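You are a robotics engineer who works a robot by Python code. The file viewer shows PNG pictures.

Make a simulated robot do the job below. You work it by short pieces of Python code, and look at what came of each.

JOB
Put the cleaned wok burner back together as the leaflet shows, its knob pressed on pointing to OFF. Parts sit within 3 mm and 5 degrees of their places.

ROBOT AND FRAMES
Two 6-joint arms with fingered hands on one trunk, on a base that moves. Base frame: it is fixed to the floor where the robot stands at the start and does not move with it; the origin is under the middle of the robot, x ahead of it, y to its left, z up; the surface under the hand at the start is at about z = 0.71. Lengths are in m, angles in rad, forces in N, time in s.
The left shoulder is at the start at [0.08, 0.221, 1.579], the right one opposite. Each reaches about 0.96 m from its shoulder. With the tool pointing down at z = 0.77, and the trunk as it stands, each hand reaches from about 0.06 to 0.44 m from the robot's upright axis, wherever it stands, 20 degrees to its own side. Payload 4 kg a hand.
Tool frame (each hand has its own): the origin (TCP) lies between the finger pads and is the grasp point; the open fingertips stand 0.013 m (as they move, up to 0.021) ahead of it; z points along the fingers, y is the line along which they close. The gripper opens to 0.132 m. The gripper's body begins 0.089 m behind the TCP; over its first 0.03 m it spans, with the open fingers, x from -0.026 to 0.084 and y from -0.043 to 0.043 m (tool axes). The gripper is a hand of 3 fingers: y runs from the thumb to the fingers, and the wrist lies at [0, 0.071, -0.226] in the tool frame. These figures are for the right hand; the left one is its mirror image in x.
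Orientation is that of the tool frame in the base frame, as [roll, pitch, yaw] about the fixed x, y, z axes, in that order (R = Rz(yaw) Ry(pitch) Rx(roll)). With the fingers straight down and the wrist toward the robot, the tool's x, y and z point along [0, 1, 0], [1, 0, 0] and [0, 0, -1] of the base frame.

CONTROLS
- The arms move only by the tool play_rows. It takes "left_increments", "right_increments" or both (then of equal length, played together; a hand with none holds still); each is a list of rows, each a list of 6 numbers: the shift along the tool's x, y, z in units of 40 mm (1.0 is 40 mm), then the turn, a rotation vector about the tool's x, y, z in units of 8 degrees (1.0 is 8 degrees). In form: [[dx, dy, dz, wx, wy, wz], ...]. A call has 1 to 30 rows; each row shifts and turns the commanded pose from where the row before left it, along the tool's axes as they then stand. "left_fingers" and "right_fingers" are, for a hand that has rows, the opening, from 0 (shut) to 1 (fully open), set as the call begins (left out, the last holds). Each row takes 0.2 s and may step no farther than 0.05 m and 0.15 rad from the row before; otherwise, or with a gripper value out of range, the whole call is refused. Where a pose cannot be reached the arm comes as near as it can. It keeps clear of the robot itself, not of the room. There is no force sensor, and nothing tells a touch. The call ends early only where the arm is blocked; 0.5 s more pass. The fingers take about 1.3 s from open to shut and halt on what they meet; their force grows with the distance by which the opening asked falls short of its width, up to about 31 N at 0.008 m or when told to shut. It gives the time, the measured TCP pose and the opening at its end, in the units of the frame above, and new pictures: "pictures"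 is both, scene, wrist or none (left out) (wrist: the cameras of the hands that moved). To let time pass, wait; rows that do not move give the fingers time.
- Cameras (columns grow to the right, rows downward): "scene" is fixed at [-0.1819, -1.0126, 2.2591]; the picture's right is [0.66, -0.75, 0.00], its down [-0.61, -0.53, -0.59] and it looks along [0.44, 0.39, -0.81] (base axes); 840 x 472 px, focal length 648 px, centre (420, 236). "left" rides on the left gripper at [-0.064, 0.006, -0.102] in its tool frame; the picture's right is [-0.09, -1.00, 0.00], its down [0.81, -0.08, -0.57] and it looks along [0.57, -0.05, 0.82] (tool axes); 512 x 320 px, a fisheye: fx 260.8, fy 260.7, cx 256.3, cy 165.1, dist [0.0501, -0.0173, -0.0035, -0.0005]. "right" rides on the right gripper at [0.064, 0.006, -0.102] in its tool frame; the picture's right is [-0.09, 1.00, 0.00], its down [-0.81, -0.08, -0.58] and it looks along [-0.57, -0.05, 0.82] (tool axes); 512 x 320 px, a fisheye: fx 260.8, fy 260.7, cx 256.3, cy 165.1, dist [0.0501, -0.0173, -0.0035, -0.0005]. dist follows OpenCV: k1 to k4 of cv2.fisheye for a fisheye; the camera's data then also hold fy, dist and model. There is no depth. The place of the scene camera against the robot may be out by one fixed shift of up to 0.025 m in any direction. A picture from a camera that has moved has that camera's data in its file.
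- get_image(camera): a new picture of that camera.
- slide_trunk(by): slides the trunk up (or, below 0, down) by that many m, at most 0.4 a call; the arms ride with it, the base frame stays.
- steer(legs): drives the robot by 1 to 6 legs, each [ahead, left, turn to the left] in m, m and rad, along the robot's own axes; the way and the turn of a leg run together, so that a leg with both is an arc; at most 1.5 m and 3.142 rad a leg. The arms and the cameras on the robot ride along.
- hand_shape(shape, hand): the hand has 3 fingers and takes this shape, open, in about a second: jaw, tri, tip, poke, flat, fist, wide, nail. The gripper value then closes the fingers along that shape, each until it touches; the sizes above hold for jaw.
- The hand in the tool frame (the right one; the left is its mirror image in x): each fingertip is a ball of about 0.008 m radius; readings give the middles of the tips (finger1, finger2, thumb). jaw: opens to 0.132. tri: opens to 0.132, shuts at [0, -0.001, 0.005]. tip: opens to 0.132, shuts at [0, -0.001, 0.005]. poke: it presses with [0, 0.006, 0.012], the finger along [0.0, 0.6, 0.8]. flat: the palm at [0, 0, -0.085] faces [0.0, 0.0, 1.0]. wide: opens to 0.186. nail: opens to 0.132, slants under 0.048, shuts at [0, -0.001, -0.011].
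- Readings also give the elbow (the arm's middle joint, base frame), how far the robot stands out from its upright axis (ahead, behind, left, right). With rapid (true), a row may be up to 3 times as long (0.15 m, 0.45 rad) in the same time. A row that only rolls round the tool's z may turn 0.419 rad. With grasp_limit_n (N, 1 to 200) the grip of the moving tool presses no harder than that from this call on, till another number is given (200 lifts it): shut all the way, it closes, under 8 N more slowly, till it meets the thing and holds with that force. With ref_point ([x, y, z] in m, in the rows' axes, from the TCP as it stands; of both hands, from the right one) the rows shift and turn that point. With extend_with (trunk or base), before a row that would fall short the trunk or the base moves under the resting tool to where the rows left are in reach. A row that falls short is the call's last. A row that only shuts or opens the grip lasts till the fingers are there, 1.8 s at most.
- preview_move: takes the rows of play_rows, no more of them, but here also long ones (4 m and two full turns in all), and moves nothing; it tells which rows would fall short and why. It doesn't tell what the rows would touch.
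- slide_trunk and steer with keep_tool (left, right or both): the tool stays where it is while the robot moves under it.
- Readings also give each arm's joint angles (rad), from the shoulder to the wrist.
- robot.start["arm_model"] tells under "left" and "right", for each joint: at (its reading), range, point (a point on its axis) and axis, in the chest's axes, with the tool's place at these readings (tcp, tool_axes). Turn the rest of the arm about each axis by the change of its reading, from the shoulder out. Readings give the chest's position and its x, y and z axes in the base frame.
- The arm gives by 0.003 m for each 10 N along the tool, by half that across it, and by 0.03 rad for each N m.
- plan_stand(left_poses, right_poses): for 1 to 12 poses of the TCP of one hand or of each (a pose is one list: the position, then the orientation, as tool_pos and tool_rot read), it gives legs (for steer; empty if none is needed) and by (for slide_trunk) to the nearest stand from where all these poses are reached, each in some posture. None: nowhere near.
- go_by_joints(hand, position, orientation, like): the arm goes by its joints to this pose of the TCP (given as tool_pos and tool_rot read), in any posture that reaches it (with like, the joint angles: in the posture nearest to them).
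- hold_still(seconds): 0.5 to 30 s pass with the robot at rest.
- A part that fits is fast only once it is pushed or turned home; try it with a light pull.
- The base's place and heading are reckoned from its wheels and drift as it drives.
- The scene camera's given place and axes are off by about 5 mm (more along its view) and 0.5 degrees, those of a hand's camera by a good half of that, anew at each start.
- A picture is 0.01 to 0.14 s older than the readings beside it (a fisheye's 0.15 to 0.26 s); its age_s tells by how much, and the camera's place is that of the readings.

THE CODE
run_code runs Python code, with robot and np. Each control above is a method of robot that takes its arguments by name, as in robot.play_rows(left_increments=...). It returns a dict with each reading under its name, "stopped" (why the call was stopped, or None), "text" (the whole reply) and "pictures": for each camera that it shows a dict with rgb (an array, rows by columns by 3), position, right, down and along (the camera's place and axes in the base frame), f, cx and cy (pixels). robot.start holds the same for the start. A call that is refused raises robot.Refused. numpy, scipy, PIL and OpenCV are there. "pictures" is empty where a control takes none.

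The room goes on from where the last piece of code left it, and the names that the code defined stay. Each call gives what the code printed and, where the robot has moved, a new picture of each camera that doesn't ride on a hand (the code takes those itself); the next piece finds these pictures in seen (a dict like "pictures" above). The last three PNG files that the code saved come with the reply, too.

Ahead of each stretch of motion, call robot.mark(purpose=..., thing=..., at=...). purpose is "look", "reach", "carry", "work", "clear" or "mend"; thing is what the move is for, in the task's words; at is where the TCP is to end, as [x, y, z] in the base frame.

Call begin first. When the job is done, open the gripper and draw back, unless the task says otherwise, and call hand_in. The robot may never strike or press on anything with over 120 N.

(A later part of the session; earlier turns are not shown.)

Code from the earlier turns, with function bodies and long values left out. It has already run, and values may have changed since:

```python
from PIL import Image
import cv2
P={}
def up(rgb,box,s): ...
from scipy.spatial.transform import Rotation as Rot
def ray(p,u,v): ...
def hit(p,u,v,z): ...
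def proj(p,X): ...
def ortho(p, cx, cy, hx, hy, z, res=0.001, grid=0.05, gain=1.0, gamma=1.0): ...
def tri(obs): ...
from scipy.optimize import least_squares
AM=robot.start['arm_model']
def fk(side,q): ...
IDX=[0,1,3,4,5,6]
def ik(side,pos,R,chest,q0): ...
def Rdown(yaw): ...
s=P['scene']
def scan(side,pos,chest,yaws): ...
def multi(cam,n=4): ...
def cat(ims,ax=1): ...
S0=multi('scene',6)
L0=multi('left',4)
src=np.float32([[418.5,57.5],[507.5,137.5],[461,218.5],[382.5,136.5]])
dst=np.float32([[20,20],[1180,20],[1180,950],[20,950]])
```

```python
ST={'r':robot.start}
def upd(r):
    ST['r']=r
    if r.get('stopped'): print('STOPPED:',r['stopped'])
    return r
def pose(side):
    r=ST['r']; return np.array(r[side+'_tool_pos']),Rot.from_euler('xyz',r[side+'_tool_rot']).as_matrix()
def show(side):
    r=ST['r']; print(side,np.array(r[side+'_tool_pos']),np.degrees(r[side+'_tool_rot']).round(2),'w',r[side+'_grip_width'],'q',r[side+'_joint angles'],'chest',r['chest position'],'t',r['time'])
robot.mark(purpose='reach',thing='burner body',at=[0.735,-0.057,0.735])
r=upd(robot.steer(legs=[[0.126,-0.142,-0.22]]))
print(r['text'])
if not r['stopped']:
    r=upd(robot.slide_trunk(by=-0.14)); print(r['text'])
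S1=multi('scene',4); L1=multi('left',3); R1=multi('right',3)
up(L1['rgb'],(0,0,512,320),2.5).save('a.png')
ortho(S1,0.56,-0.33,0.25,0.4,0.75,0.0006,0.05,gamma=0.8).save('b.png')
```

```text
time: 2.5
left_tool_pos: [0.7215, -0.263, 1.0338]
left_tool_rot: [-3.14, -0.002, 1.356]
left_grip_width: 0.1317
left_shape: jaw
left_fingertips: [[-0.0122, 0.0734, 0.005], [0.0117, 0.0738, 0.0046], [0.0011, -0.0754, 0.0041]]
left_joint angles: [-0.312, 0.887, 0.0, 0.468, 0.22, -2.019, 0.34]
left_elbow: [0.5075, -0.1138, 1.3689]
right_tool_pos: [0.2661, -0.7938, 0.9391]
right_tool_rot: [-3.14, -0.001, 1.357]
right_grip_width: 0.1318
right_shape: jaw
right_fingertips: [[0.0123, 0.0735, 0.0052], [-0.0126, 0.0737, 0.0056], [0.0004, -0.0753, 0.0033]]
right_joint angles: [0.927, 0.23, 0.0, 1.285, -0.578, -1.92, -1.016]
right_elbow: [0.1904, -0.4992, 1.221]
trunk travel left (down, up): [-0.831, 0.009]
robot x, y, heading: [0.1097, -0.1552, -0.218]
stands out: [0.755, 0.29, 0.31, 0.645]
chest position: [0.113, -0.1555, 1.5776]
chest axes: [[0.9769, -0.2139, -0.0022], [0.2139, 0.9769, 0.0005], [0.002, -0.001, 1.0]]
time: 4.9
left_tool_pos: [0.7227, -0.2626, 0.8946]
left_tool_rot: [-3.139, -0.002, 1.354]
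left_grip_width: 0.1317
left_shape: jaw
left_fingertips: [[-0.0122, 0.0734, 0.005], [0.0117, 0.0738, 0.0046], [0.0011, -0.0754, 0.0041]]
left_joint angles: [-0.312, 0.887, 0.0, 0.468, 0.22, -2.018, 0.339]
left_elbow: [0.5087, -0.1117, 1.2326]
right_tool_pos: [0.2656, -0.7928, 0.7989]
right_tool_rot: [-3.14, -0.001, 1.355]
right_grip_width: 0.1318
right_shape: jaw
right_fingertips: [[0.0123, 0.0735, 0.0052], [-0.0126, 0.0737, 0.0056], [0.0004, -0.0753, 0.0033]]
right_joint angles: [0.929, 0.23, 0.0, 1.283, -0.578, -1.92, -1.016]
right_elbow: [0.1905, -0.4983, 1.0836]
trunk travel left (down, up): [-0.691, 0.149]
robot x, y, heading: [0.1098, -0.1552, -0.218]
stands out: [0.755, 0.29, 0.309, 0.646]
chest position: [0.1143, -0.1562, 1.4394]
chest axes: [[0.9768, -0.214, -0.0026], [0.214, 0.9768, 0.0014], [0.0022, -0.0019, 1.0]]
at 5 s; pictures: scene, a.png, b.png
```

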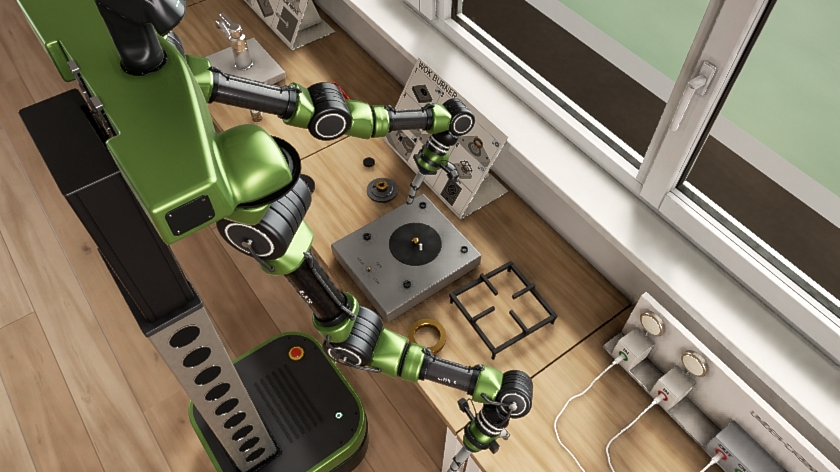

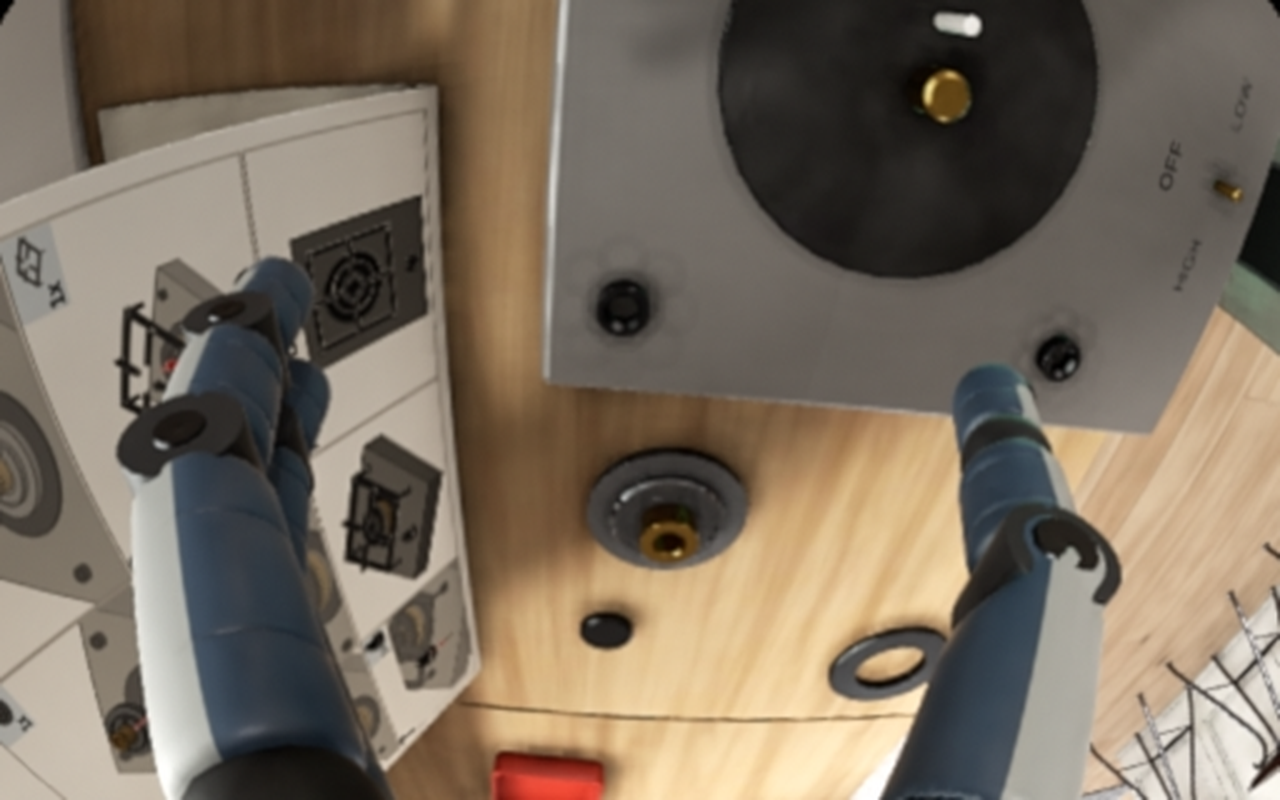

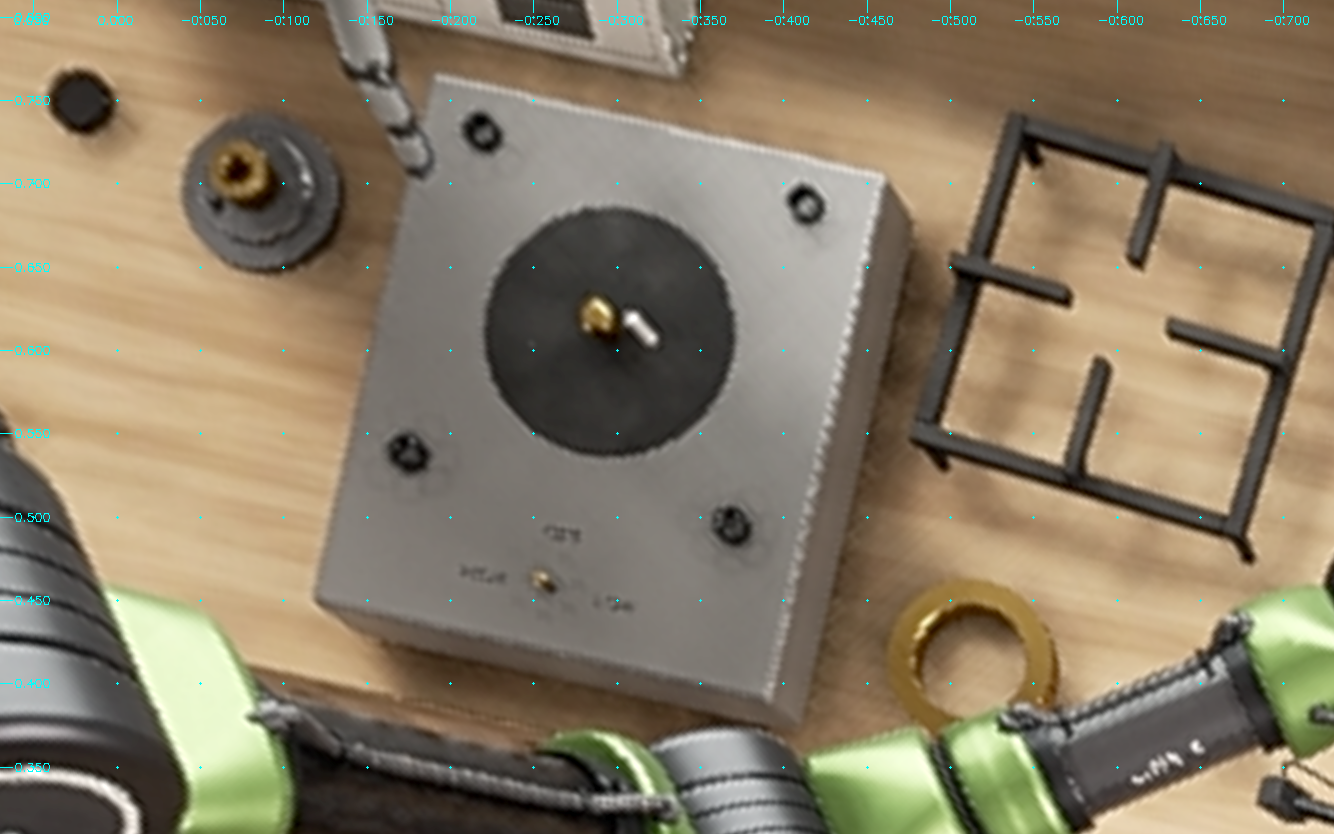

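```python
from scipy.spatial.transform import Slerp
def RD(yaw,tilt=0,roll=0):
    # yaw (deg): direction of tool x; tilt about tool y (fingers toward tool +x), roll about tool x
    return Rdown(np.radians(yaw))@Rot.from_euler('y',np.radians(tilt)).as_matrix()@Rot.from_euler('x',np.radians(roll)).as_matrix()
def mkrows(p0,R0,wps,step=0.035,ang=0.14,ease=True):
    # wps: list of (p,R) ; polyline, evenly timed, eased at both ends
    Ps=[np.array(p0)]+[np.array(w[0],float) for w in wps]; Rs=[R0]+[w[1] for w in wps]
    d=[max(np.linalg.norm(Ps[i+1]-Ps[i])/step,Rot.from_matrix(Rs[i].T@Rs[i+1]).magnitude()/ang,1e-6) for i in range(len(wps))]
    T=np.r_[0,np.cumsum(d)]
    n=max(1,int(np.ceil(T[-1]+(1 if ease and T[-1]>2 else 0))))
    w=np.ones(n)
    if ease and T[-1]>2: w[0]=w[-1]=0.5
    ts=np.minimum(np.cumsum(w)/w.sum()*T[-1],T[-1])
    sl=Slerp(T,Rot.from_matrix(np.array(Rs)))
    rows=[]; p=Ps[0]; R=R0
    for t in ts:
        pn=np.array([np.interp(t,T,[q[k] for q in Ps]) for k in range(3)]); Rn=sl(t).as_matrix()
        rows.append(list(np.r_[R.T@(pn-p)/0.04,Rot.from_matrix(R.T@Rn).as_rotvec()/np.radians(8)])); p,R=pn,Rn
    return [[float(x) for x in r] for r in rows]
def prev(side,wps,**k):
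    rows=mkrows(*pose(side),wps,**k); r=robot.preview_move(**{side+'_increments':rows[:30]}); print(len(rows),'rows:',r['text']); return rows
def go(side,wps,fingers=None,step=0.035,ang=0.14,ease=True,**kw):
    rows=mkrows(*pose(side),wps,step=step,ang=ang,ease=ease)
    for i in range(0,len(rows),30):
        a={side+'_increments':rows[i:i+30]}
        if fingers is not None: a[side+'_fingers']=float(fingers)
        r=upd(robot.play_rows(**a,**kw))
        if r['stopped']: print(r['text']); break
    p,R=pose(side); show(side)
    print('  err mm',((p-np.array(wps[-1][0]))*1000).round(1),'deg',np.degrees(Rot.from_matrix(R@wps[-1][1].T).as_rotvec()).round(2))
    return r
wp=[((0.715,-0.21,0.895),RD(32,12)),((0.725,-0.13,0.89),RD(-13,28))]
prev('left',wp);
wp2=wp+[((0.73,-0.07,0.85),RD(-50,10)),((0.735,-0.057,0.81),RD(-78))]
prev('left',wp2);
```

```text
13 rows: left hand would fall short: row 2, 3, 4, 5, 6, 7, 8, 9, 10, 11, 12, 13 (row 2: joint 5 at its end (1 is at the shoulder); short by 0.01 m and 0.14 rad; another posture of the arm reaches the last pose; with extend_with the robot looks for a place from which the rows are in reach)
left fingertips at the last pose, as now bent (base frame): [[0.698, -0.2, 0.88], [0.719, -0.204, 0.891], [0.741, -0.057, 0.886]]
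22 rows: left hand would fall short: row 2, 3, 4, 5, 6, 7, 8, 9, 10, 11, 12, 13, 14, 15, 16, 17, 18 (row 2: joint 5 at its end (1 is at the shoulder); short by 0.01 m and 0.14 rad; another posture of the arm reaches the last pose; with extend_with the robot looks for a place from which the rows are in reach)
left fingertips at the last pose, as now bent (base frame): [[0.658, -0.06, 0.805], [0.663, -0.083, 0.805], [0.806, -0.04, 0.806]]
at 5 s; pictures: scene
```

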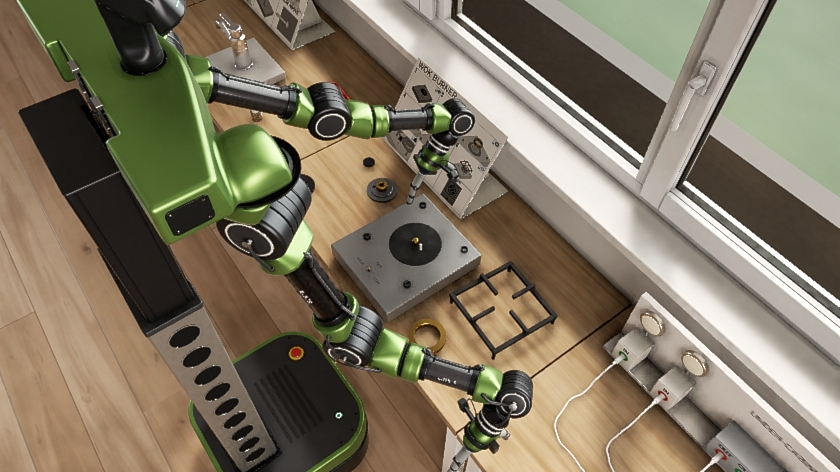

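```python
def RL(yaw,lean=0,ldir=-13):
    # fingers lean by 'lean' deg toward base direction ldir
    a=np.radians(ldir); ax=np.array([np.sin(a),-np.cos(a),0])
    return Rot.from_rotvec(ax*np.radians(lean)).as_matrix()@Rdown(np.radians(yaw))
def chest(): 
    r=ST['r']; return (np.array(r['chest position']),r['robot x, y, heading'][2])
def check(side,wps,p0=None,R0=None,q0=None,ch=None,**k):
    if p0 is None: p0,R0=pose(side)
    q=np.array(ST['r'][side+'_joint angles']) if q0 is None else q0
    rows=mkrows(p0,R0,wps,**k); p,R=np.array(p0),R0; out=[]
    for r in rows:
        p=p+R@np.array(r[:3])*0.04; R=R@Rot.from_rotvec(np.array(r[3:])*np.radians(8)).as_matrix()
        q2,e,m=ik(side,p,R,ch or chest(),q); out.append('%.2f'%m if e<1e-4 else 'X')
        if e<1e-4: q=q2
    print(len(rows),' '.join(out),'| q',q.round(2)); return q
wp=[((0.73,-0.22,0.895),RL(45,16)),((0.735,-0.14,0.89),RL(-13,28))]
print(RL(-13,28)[:,2])
check('left',wp); prev('left',wp)
wp2=wp+[((0.735,-0.08,0.85),RL(-50,10)),((0.735,-0.057,0.81),RL(-78)),((0.735,-0.057,0.73),RL(-78))]
q=check('left',wp2)
check('left',[((0.735,-0.057,0.82),RL(-78)),((0.62,-0.28,0.82),RL(65)),((0.62,-0.28,0.78),RL(65))],(0.735,-0.057,0.73),RL(-78),q)
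```

```text
[ 0.4574 -0.1056 -0.8829]
13 -0.04 -0.09 -0.11 -0.10 -0.07 -0.04 0.00 0.06 0.13 0.21 0.31 0.42 0.47 | q [-0.33  0.16  0.    1.55 -0.81 -1.53 -1.12]
13 rows: left hand would fall short: row 1, 2, 3, 4, 5, 6, 7, 8, 9, 10, 11, 12, 13 (row 1: joint 5 at its end (1 is at the shoulder); short by 0.004 m and 0.052 rad; another posture of the arm reaches the last pose; with extend_with the robot looks for a place from which the rows are in reach)
left fingertips at the last pose, as now bent (base frame): [[0.708, -0.209, 0.88], [0.729, -0.214, 0.891], [0.751, -0.066, 0.886]]
24 -0.04 -0.09 -0.11 -0.10 -0.07 -0.04 0.00 0.06 0.13 0.22 0.32 0.43 0.52 0.59 0.66 0.73 0.79 0.86 0.85 0.68 0.50 0.49 0.56 0.60 | q [-0.05  0.24  0.    1.06 -0.47 -0.71 -2.4 ]
23 0.56 0.50 0.45 0.62 0.80 0.78 0.68 0.58 0.49 0.39 0.30 0.22 0.14 0.08 0.03 -0.02 -0.05 -0.06 -0.07 -0.06 -0.05 0.07 0.19 | q [-0.45  0.72  0.    0.41  0.15 -1.82  0.22]
at 5 s; pictures: scene
```

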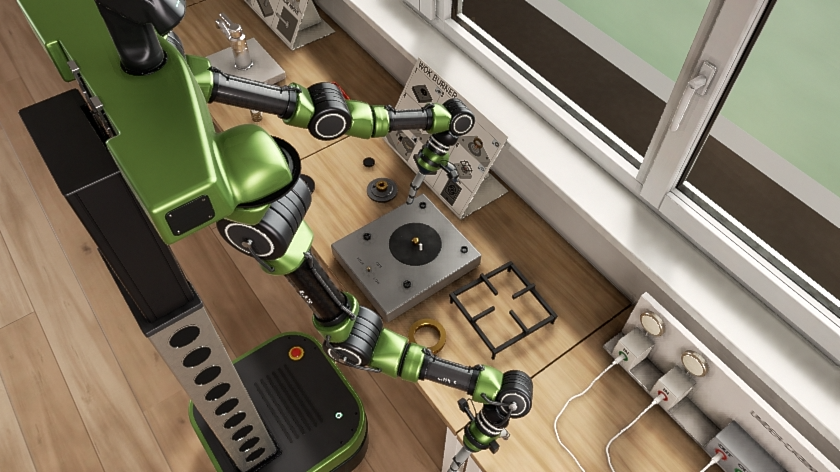

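```python
def sc(c,r,x0=0.56+0.25,y0=-0.33+0.4,res=0.0006,z=0.75): return proj(S1,[x0-r*res,y0-c*res,z])
for n,(a,b) in dict(lfBR=((461,218.5),(437,88)),lfBL=((382.5,136.5),(481,668)),hobRL=(sc(436,74),(549,382)),hobFL=(sc(315,599),(1149,433)),sockRL=(sc(482,131),(624,309)),sockFL=(sc(408,452),(1059,359)),jet=(sc(596,313),(947,97)),ign=(sc(629,317),(971,24)),spin=(sc(539,578),(1235,193)),crown=(sc(238,168),(668,542)),cap=(sc(81,101),(606,631))).items():
    print(n,tri([(S1,*a),(L1,b[0]/2.5-0.3,b[1]/2.5-0.3)]))
BR=hit(S1,461,218.5,0.7); BL=hit(S1,382.5,136.5,0.7); e=(BL-BR)/np.linalg.norm(BL-BR)
for (u,v),B in [((507.5,137.5),BR),((418.5,57.5),BL)]:
    d=ray(S1,u,v); t=((B-S1['position'])@e)/(d@e); print(B,S1['position']+t*d)
for wp in [[((0.735,-0.25,0.86),RL(50,10)),((0.74,-0.2,0.86),RL(15,18)),((0.735,-0.14,0.88),RL(-13,28))],
           [((0.745,-0.26,0.87),RL(55,14)),((0.75,-0.21,0.87),RL(15,22)),((0.74,-0.14,0.88),RL(-13,28))]]:
    check('left',wp)
```

```text
lfBR (array([ 0.8169, -0.3027,  0.6707]), [array([-0.,  0.]), array([0.1, 0.1])])
lfBL (array([0.8843, 0.0866, 0.722 ]), [array([ 0.8, -1.5]), array([ 2.4, -1.5])])
hobRL (array([ 0.7741, -0.1788,  0.7418]), [array([-1.3, -2. ]), array([ 0.3, -6.4])])
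hobFL (array([ 0.4511, -0.1145,  0.7542]), [array([-1.1, -1.8]), array([ 0.3, -4.3])])
sockRL (array([ 0.7366, -0.2093,  0.7428]), [array([-1.3, -1.2]), array([-0.9, -4.9])])
sockFL (array([ 0.5357, -0.1738,  0.7601]), [array([-1.2, -1.6]), array([-0.1, -4.9])])
jet (array([ 0.6113, -0.2926,  0.7691]), [array([-1.3, -0.6]), array([-1.6, -4.1])])
ign (array([ 0.6052, -0.3177,  0.7763]), [array([-0.7, -0.3]), array([-1. , -2.1])])
spin (array([ 0.4548, -0.259 ,  0.7699]), [array([-1.1, -0.9]), array([-0.6, -3.4])])
crown (array([ 0.729 , -0.0511,  0.727 ]), [array([-0.4, -2.3]), array([ 2. , -4.6])])
cap (array([0.7813, 0.054 , 0.7118]), [array([ 0.4, -2.4]), array([ 2.8, -3.4])])
[ 0.7983 -0.3157  0.7   ] [ 0.9421 -0.3484  0.9579]
[0.8928 0.0997 0.7   ] [1.038  0.0667 0.9562]
13 0.02 0.02 0.04 0.07 0.06 0.07 0.09 0.14 0.19 0.25 0.34 0.44 0.49 | q [-0.33  0.16  0.    1.52 -0.81 -1.51 -1.1 ]
13 0.01 0.02 0.05 0.08 0.07 0.08 0.11 0.16 0.21 0.27 0.35 0.45 0.50 | q [-0.32  0.18  0.    1.51 -0.81 -1.51 -1.1 ]
at 5 s; pictures: none, as the robot has not moved
```

```python
robot.mark(purpose='reach',thing='burner body',at=[0.735,-0.057,0.735])
go('left',[((0.735,-0.25,0.86),RL(50,10)),((0.74,-0.2,0.86),RL(15,18)),((0.735,-0.14,0.88),RL(-13,28))])
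L2=multi('left',5)
up(L2['rgb'][::-1,::-1],(0,0,512,320),2.5).save('a.png')
def leaf(p,res=0.00035):
    ex=(BR-BL); W=np.linalg.norm(ex); ex=ex/W; TR=np.array([0.9421,-0.3484,0.9579]); ey=BR-TR; H=np.linalg.norm(ey); ey/=H
    TL=BL-ey*H+np.array([0.008,0.008,0])
    U,V=np.meshgrid(np.arange(-0.02,W+0.02,res),np.arange(-0.02,H+0.02,res))
    uv=proj(p,TL+U[...,None]*ex+V[...,None]*ey).astype(np.float32)
    return Image.fromarray(cv2.remap(p['rgb'],uv[...,0],uv[...,1],cv2.INTER_CUBIC))
leaf(L2).save('b.png')
```

```text
left [ 0.7314 -0.14    0.8797] [-179.97  -28.13  -12.95] w 0.1317 q [-0.333, 0.152, 0.0, 1.541, -0.813, -1.515, -1.091] chest [0.1138, -0.1542, 1.4398] t 8.8
  err mm [-3.6  0.  -0.3] deg [-0.   -0.14  0.07]
at 9 s; pictures: scene, a.png, b.png
```

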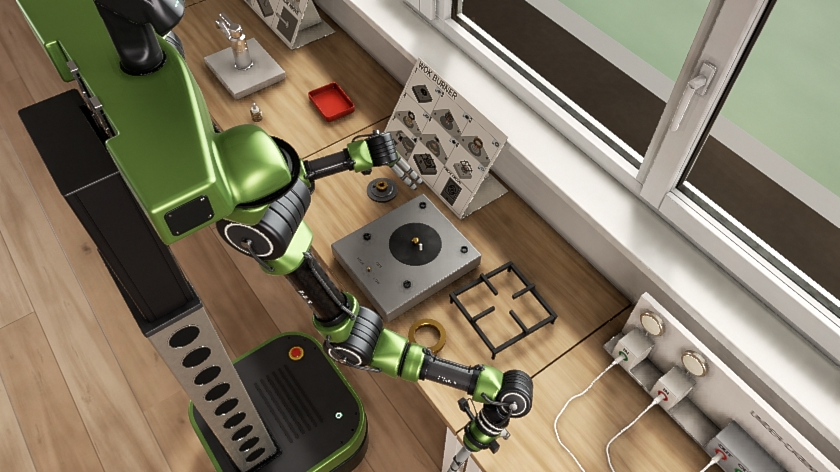

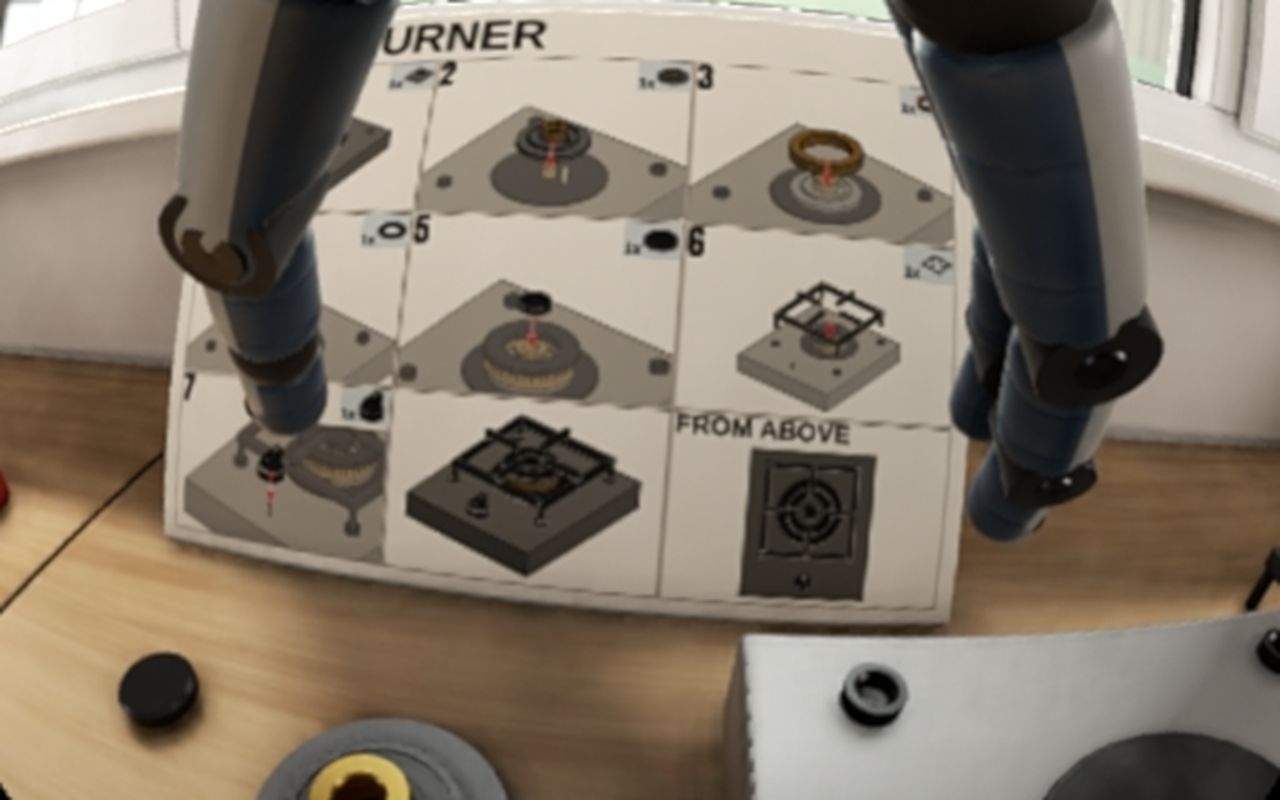

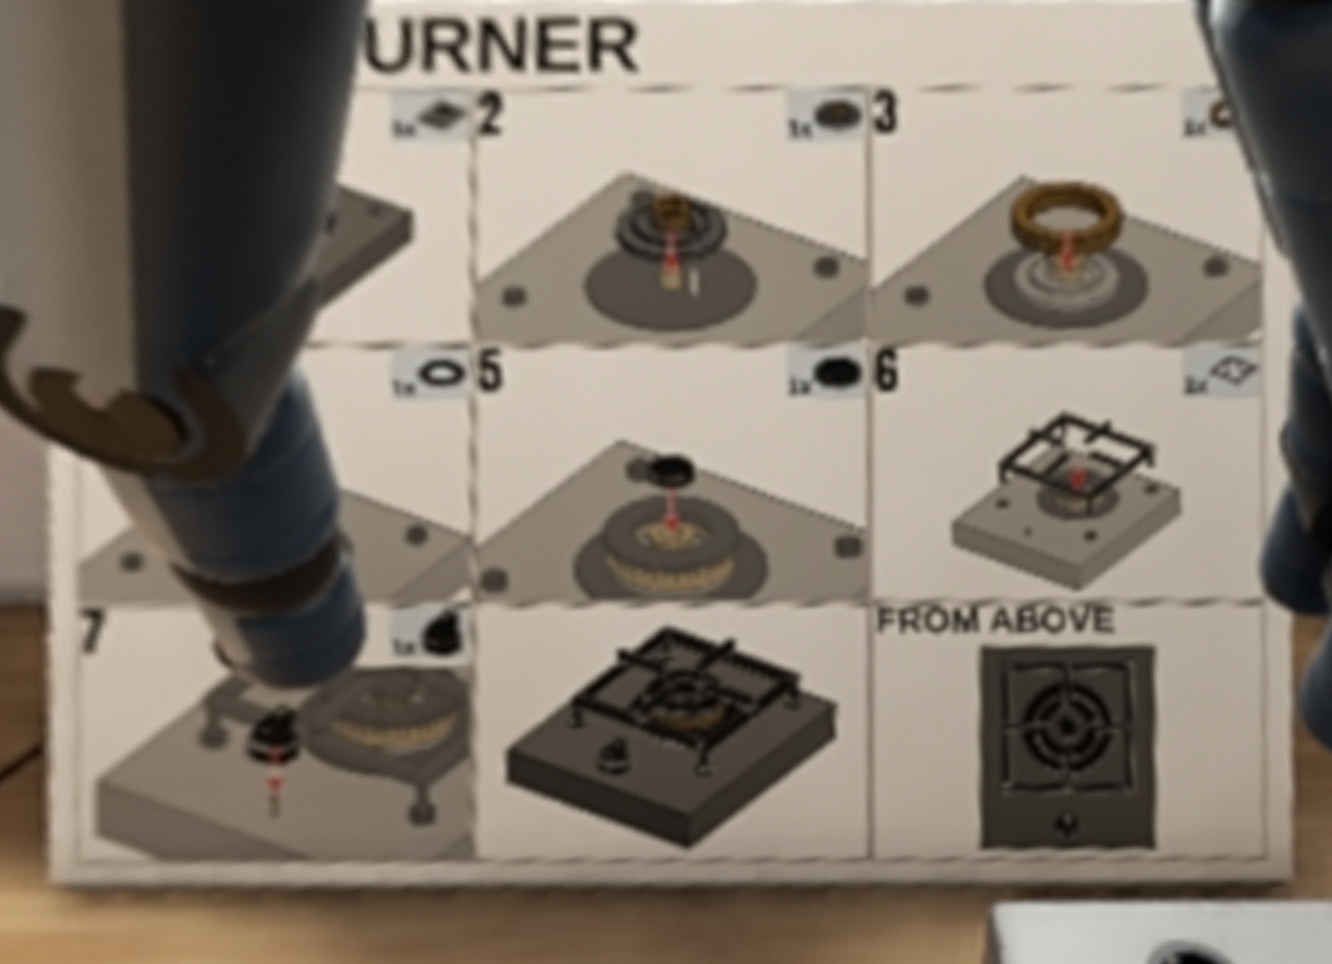

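```python
go('left',[((0.733,-0.08,0.845),RL(-50,10)),((0.731,-0.055,0.795),RL(-80))],fingers=0.62)
L3=multi('left',4)
up(L3['rgb'],(0,0,512,320),2.5).save('a.png')
up(L1['rgb'],(200,160,330,280),8).save('b.png')
up(L2['rgb'],(130,0,512,110),3.5).save('c.png')
print(ST['r']['left_fingertips'])
```

```text
left [ 0.7329 -0.054   0.7964] [-179.79   -0.11  -79.93] w 0.0835 q [-0.038, 0.164, 0.0, 1.36, -0.351, -0.895, -2.578] chest [0.114, -0.1539, 1.4398] t 11.6
  err mm [1.9 1.  1.4] deg [-0.08 -0.22  0.07]
[[-0.0118, 0.0488, 0.005], [0.0109, 0.049, 0.0049], [-0.0002, -0.0497, 0.0051]]
at 12 s; pictures: scene, a.png, b.png, c.png
```

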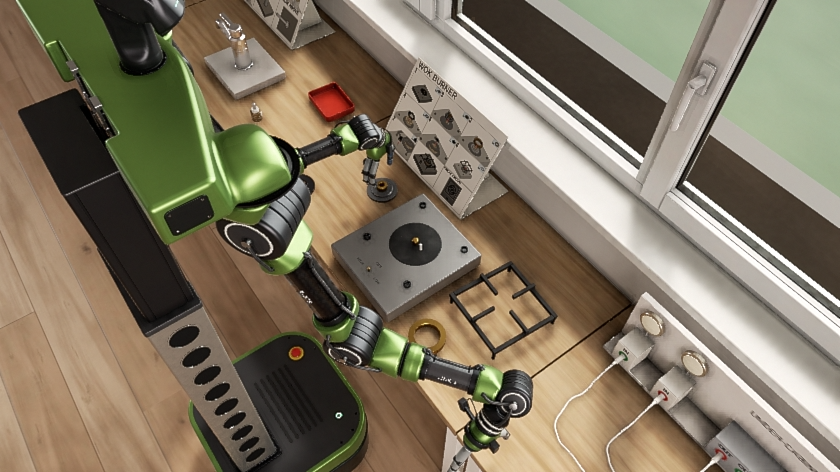

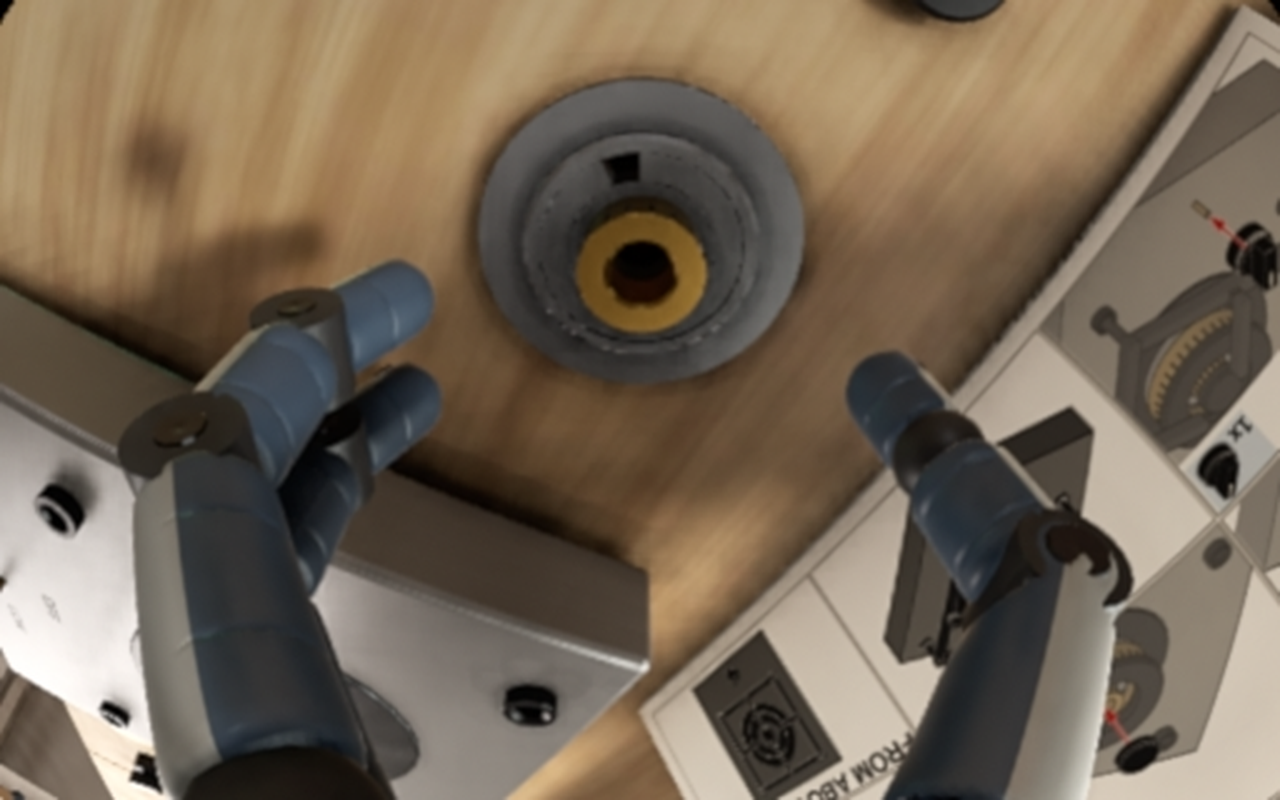

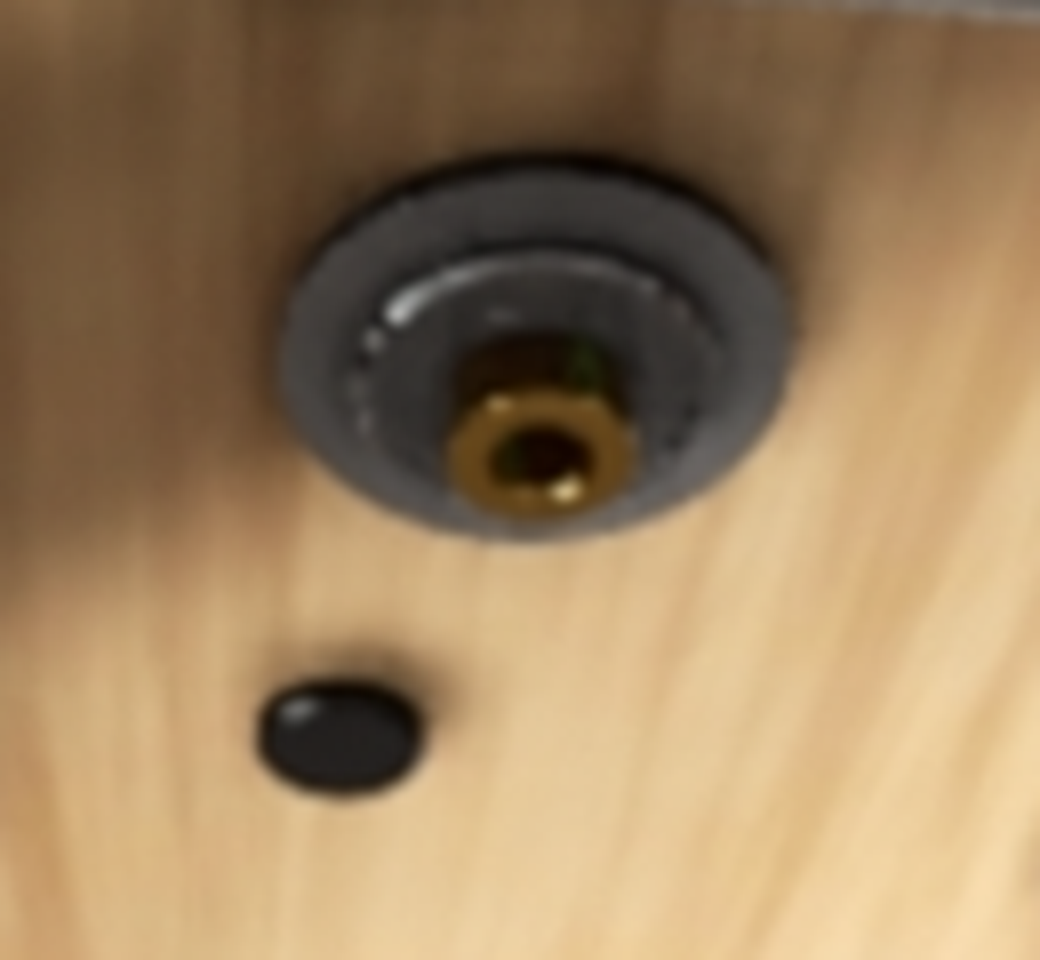

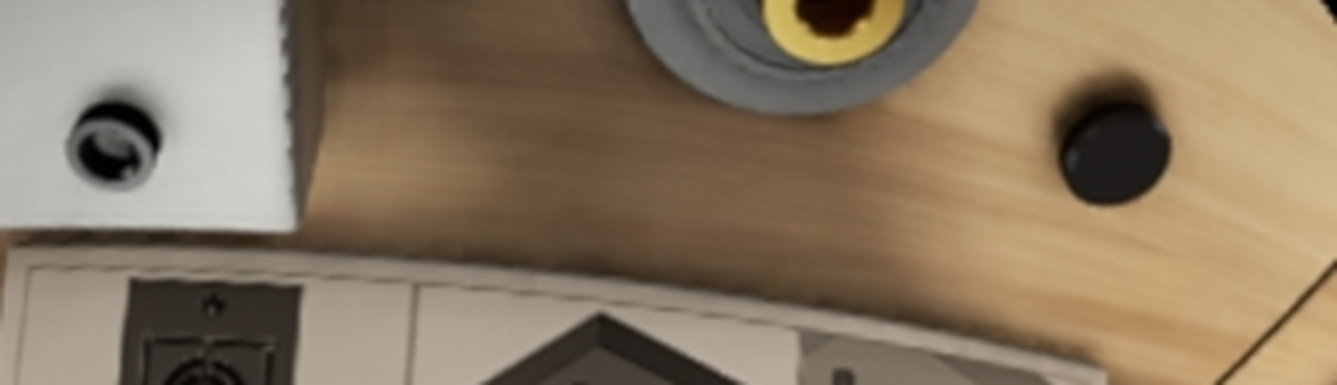

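```python
def corr(p,c):
    # c: 3 shift, 3 rotvec in camera axes
    q=dict(p); B=np.stack([p['right'],p['down'],p['along']],1)
    U,_,V=np.linalg.svd(B); B=U@V
    q['position']=p['position']+B@c[:3]; B2=B@Rot.from_rotvec(c[3:6]).as_matrix()
    q['right'],q['down'],q['along']=B2.T; return q
def zoom(p,box,s,pts=(),curves=(),gamma=1.0,tick=10):
    x0,y0,x1,y1=box
    X,Y=np.meshgrid(x0+np.arange(int((x1-x0)*s))/s,y0+np.arange(int((y1-y0)*s))/s)
    im=cv2.remap(p['rgb'],X.astype(np.float32),Y.astype(np.float32),cv2.INTER_CUBIC)
    im=np.ascontiguousarray((255*(im/255.)**gamma).astype(np.uint8))
    if tick:
        for u in range(int(np.ceil(x0/tick)*tick),int(x1),tick): c=int((u-x0)*s); cv2.line(im,(c,0),(c,6),(0,255,255),1); cv2.putText(im,str(u),(c-10,17),0,0.35,(0,255,255),1)
        for v in range(int(np.ceil(y0/tick)*tick),int(y1),tick): c=int((v-y0)*s); cv2.line(im,(0,c),(6,c),(0,255,255),1); cv2.putText(im,str(v),(8,c+4),0,0.35,(0,255,255),1)
    for X3 in pts:
        u,v=proj(p,X3); cv2.drawMarker(im,(int(round((u-x0)*s)),int(round((v-y0)*s))),(255,0,0),cv2.MARKER_CROSS,10,1)
    for C in curves:
        for u,v in proj(p,C):
            if abs(u)<5000: cv2.circle(im,(int(round((u-x0)*s)),int(round((v-y0)*s))),1,(0,255,0),-1)
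    return Image.fromarray(im)
def circ(c,r,n=48,R=np.eye(3)):
    a=np.linspace(0,2*np.pi,n,endpoint=False); return np.array(c)+r*np.stack([np.cos(a),np.sin(a),0*a],1)@R.T
def ball(p,c,r=0.008):
    d=c-p['position']; D=np.linalg.norm(d); d=d/D; a=np.cross(d,[1,0,0.1]); a/=np.linalg.norm(a); b=np.cross(d,a)
    return circ(c-d*r*r/D,r*np.sqrt(1-r*r/D/D),24,np.stack([a,b,d],1))
def tips(side):
    p,R=pose(side); return [p+R@np.array(t) for t in ST['r'][side+'_fingertips']]
L3['tool']=pose('left'); L3['tips']=tips('left')
zoom(L3,(120,20,400,200),4.6,curves=[ball(L3,t) for t in L3['tips']],gamma=0.7,tick=20).save('a.png')
cat([cat([leaf(p,0.0007) for p in (L1,L2)]),cat([leaf(L3,0.0007),leaf(S1,0.0007)])],0).save('b.png')
```

```text
at 12 s; pictures: a.png, b.png
```

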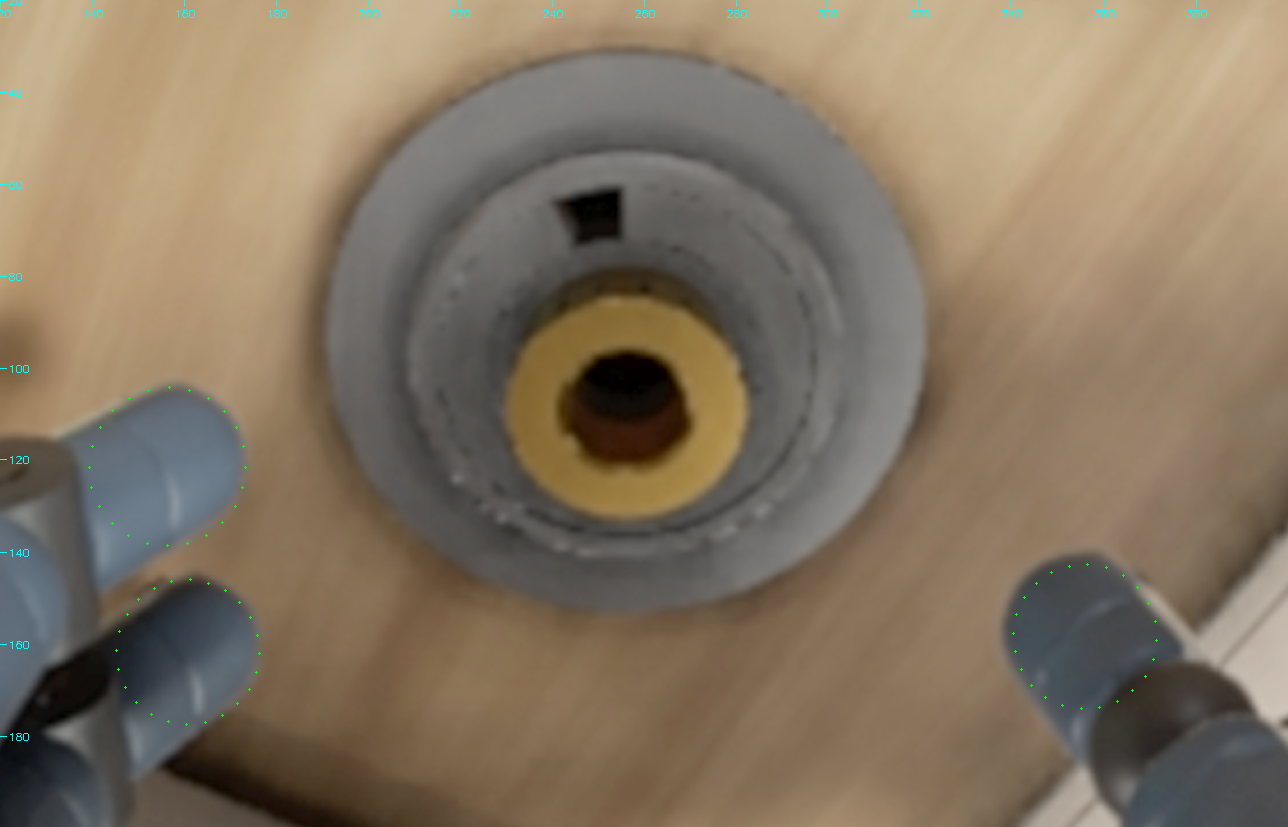

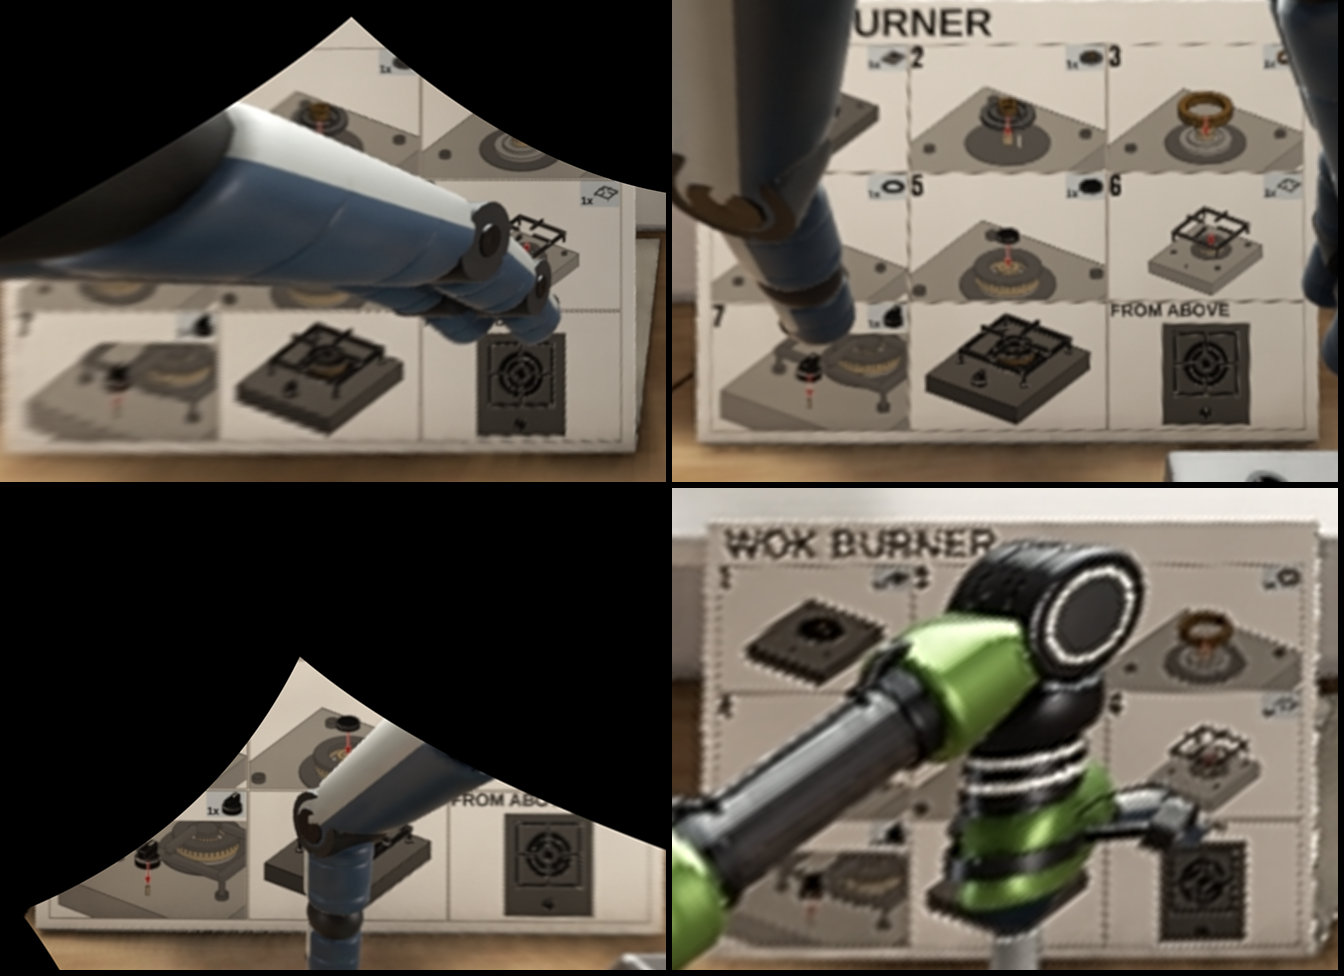

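```python
def leafX(c,r,res=0.0007):
    ex=(BR-BL); W=np.linalg.norm(ex); ex=ex/W; TR=np.array([0.9421,-0.3484,0.9579]); ey=BR-TR; H=np.linalg.norm(ey); ey/=H
    TL=BL-ey*H+np.array([0.008,0.008,0]); return TL+(-0.02+c*res)*ex+(-0.02+r*res)*ey
G={n:cv2.cvtColor(np.array(leaf(p,0.0007)),cv2.COLOR_RGB2GRAY).astype(np.float32) for n,p in dict(L1=L1,L2=L2,L3=L3).items()}
def match(A,B,c,r,h=14,s=22):
    T=A[r-h:r+h+1,c-h:c+h+1]; c0=max(c-h-s,0); r0=max(r-h-s,0); W=B[r0:r+h+s+1,c0:c+h+s+1]
    M=cv2.matchTemplate(W,T,cv2.TM_CCOEFF_NORMED); i,j=np.unravel_index(M.argmax(),M.shape)
    if not(0<i<M.shape[0]-1 and 0<j<M.shape[1]-1): return None
    dx=(M[i,j-1]-M[i,j+1])/(2*(M[i,j-1]-2*M[i,j]+M[i,j+1])); dy=(M[i-1,j]-M[i+1,j])/(2*(M[i-1,j]-2*M[i,j]+M[i+1,j]))
    return c0+j+dx+h,r0+i+dy+h,M.max()
VL=dict(L1=L1,L2=L2,L3=L3); OBS={}
for k,(c,r) in enumerate([(137,374),(211,400),(222,318),(262,372),(412,380),(533,362),(495,420),(572,420),(437,425),(238,425),(352,416),(336,236),(603,186),(445,148),(415,58),(540,323)]):
    o=[('L2',*proj(L2,leafX(c,r)))]
    for n in ['L1','L3']:
        m=match(G['L2'],G[n],c,r)
        if m and m[2]>0.88: o.append((n,*proj(VL[n],leafX(m[0],m[1]))))
    if len(o)>1: OBS['lf%d'%k]=o
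f=lambda a,b:(a/2.5-0.3,b/2.5-0.3)
OBS['crown']=[('L1',541/8+200-.44,455/8+160-.44),('L3',120+627/4.6,20+407/4.6)]
OBS['cap']=[('L1',340/8+200-.44,742/8+160-.44),('L2',1115/3.5+130-.36,160/3.5-.36)]
OBS['hobRL']=[('L1',*f(547,383)),('L2',299/3.5+130-.36,229/3.5-.36),('L3',*f(649,668))]
OBS['sockRL']=[('L1',*f(623,311)),('L2',112/3.5+130-.36,152/3.5-.36),('L3',*f(530,712))]
OBS['sockFL']=[('L1',*f(1060,359)),('L3',*f(55,513))]
def BA(OBS,V,c0=np.zeros(6),tipobs=(),verbose=True,sp=0.0005,sr=0.0012):
    names=list(OBS); vn=list(V)
    X0=np.array([tri([(corr(V[n],c0),u,v) for n,u,v in OBS[k]])[0] for k in names])
    def res(x):
        c=x[:6]; dv=x[6:6+6*len(vn)].reshape(-1,6); X=x[6+6*len(vn):].reshape(-1,3)
        C={n:corr(V[n],c+dv[i]) for i,n in enumerate(vn)}
        r=[(proj(C[n],X[i])-[u,v])/0.5 for i,k in enumerate(names) for n,u,v in OBS[k]]
        r+=[(proj(corr(p,c),T)-uv)/1.5 for p,T,uv in tipobs]
        return np.r_[np.concatenate(r),c[:3]/0.003,c[3:]/0.005,(dv[:,:3]/sp).ravel(),(dv[:,3:]/sr).ravel()]
    s=least_squares(res,np.r_[c0,np.zeros(6*len(vn)),X0.ravel()],loss='soft_l1',f_scale=1.5,x_scale=0.001)
    c=s.x[:6]; dv=s.x[6:6+6*len(vn)].reshape(-1,6); X=dict(zip(names,s.x[6+6*len(vn):].reshape(-1,3)))
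    cov=np.linalg.inv(s.jac.T@s.jac)
    print('mount mm',(c[:3]*1e3).round(2),'deg',np.degrees(c[3:]).round(2),'sd',(np.sqrt(np.diag(cov))[:6]*1e3).round(2))
    C={n:corr(V[n],c+dv[i]) for i,n in enumerate(vn)}
    if verbose:
        for k in names: print(k,X[k],[(n,list((proj(C[n],X[k])-[u,v]).round(1))) for n,u,v in OBS[k]])
        print('dv',(dv*1e3).round(1))
    return c,X,C
TO=[(L3,L3['tips'][0],proj(L3,L3['tips'][0])+[-0.3,-0.5]),(L3,L3['tips'][1],proj(L3,L3['tips'][1])+[-0.2,-0.5]),(L3,L3['tips'][2],proj(L3,L3['tips'][2])+[-1,-1.5])]
np.set_printoptions(legacy='1.25')
cL,XL,CL=BA(OBS,VL,tipobs=TO)
```

```text
mount mm [-0.09 -0.01 -0.8 ] deg [-0.18  0.06  0.14] sd [0.61 0.49 0.86 1.95 2.48 2.72]
lf0 [0.8986 0.0201 0.7582] [('L2', [-0.3, 0.2]), ('L1', [0.2, -0.0]), ('L3', [0.0, -0.2])]
lf1 [ 0.8795 -0.0257  0.7426] [('L2', [-0.1, 0.3]), ('L1', [0.1, -0.0]), ('L3', [-0.1, -0.1])]
lf2 [ 0.9044 -0.0389  0.7901] [('L2', [-0.0, 0.1]), ('L1', [0.1, -0.1]), ('L3', [0.1, -0.0])]
lf3 [ 0.8813 -0.0609  0.7585] [('L2', [0.0, 0.2]), ('L1', [0.0, -0.1]), ('L3', [-0.1, -0.1])]
lf4 [ 0.8558 -0.1586  0.7536] [('L2', [-0.1, 0.1]), ('L1', [0.1, 0.0]), ('L3', [0.1, -0.1])]
lf6 [ 0.8303 -0.2096  0.7299] [('L2', [0.1, -0.2]), ('L1', [0.1, -0.1]), ('L3', [0.2, 0.2])]
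lf7 [ 0.8187 -0.2601  0.7296] [('L2', [-0.1, -0.3]), ('L1', [0.2, -0.0]), ('L3', [0.5, 0.3])]
lf8 [ 0.8375 -0.1712  0.727 ] [('L2', [0.1, -0.1]), ('L1', [0.1, -0.2]), ('L3', [0.2, 0.2])]
lf9 [ 0.8673 -0.0413  0.728 ] [('L2', [0.1, 0.3]), ('L1', [0.1, -0.2]), ('L3', [-0.0, -0.0])]
lf10 [ 0.8538 -0.1165  0.7321] [('L2', [0.0, 0.0]), ('L1', [0.0, -0.0])]
lf11 [ 0.9135 -0.1197  0.8375] [('L2', [-0.0, -0.1]), ('L3', [0.1, 0.1])]
lf12 [ 0.8902 -0.2985  0.8659] [('L2', [-0.1, -0.1]), ('L1', [-0.1, 0.1])]
lf13 [ 0.9269 -0.1979  0.8884] [('L2', [-0.0, -0.1]), ('L1', [-0.0, 0.1])]
lf15 [ 0.881  -0.2606  0.7692] [('L2', [-0.0, 0.1]), ('L3', [-0.0, -0.1])]
crown [ 0.7323 -0.0542  0.7404] [('L1', [-0.6, 0.1]), ('L3', [-0.2, -0.1])]
cap [0.7855 0.0509 0.7236] [('L1', [-0.0, 0.1]), ('L2', [-0.0, -0.0])]
hobRL [ 0.7709 -0.1854  0.7687] [('L1', [-0.3, 0.2]), ('L2', [-0.1, 0.0]), ('L3', [-0.3, -0.2])]
sockRL [ 0.7338 -0.2181  0.7762] [('L1', [-0.0, 0.1]), ('L2', [-0.0, -0.3]), ('L3', [0.2, 0.2])]
sockFL [ 0.5424 -0.1745  0.7734] [('L1', [-0.0, -0.0]), ('L3', [-0.0, 0.0])]
dv [[-0.   0.   0.2  0.3  0.2  0.1]
 [-0.6 -0.1  0.   0.  -1.3  1. ]
 [ 0.1 -0.1 -0.4 -0.4  0.7 -0.9]]
at 12 s; pictures: none, as the robot has not moved
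```

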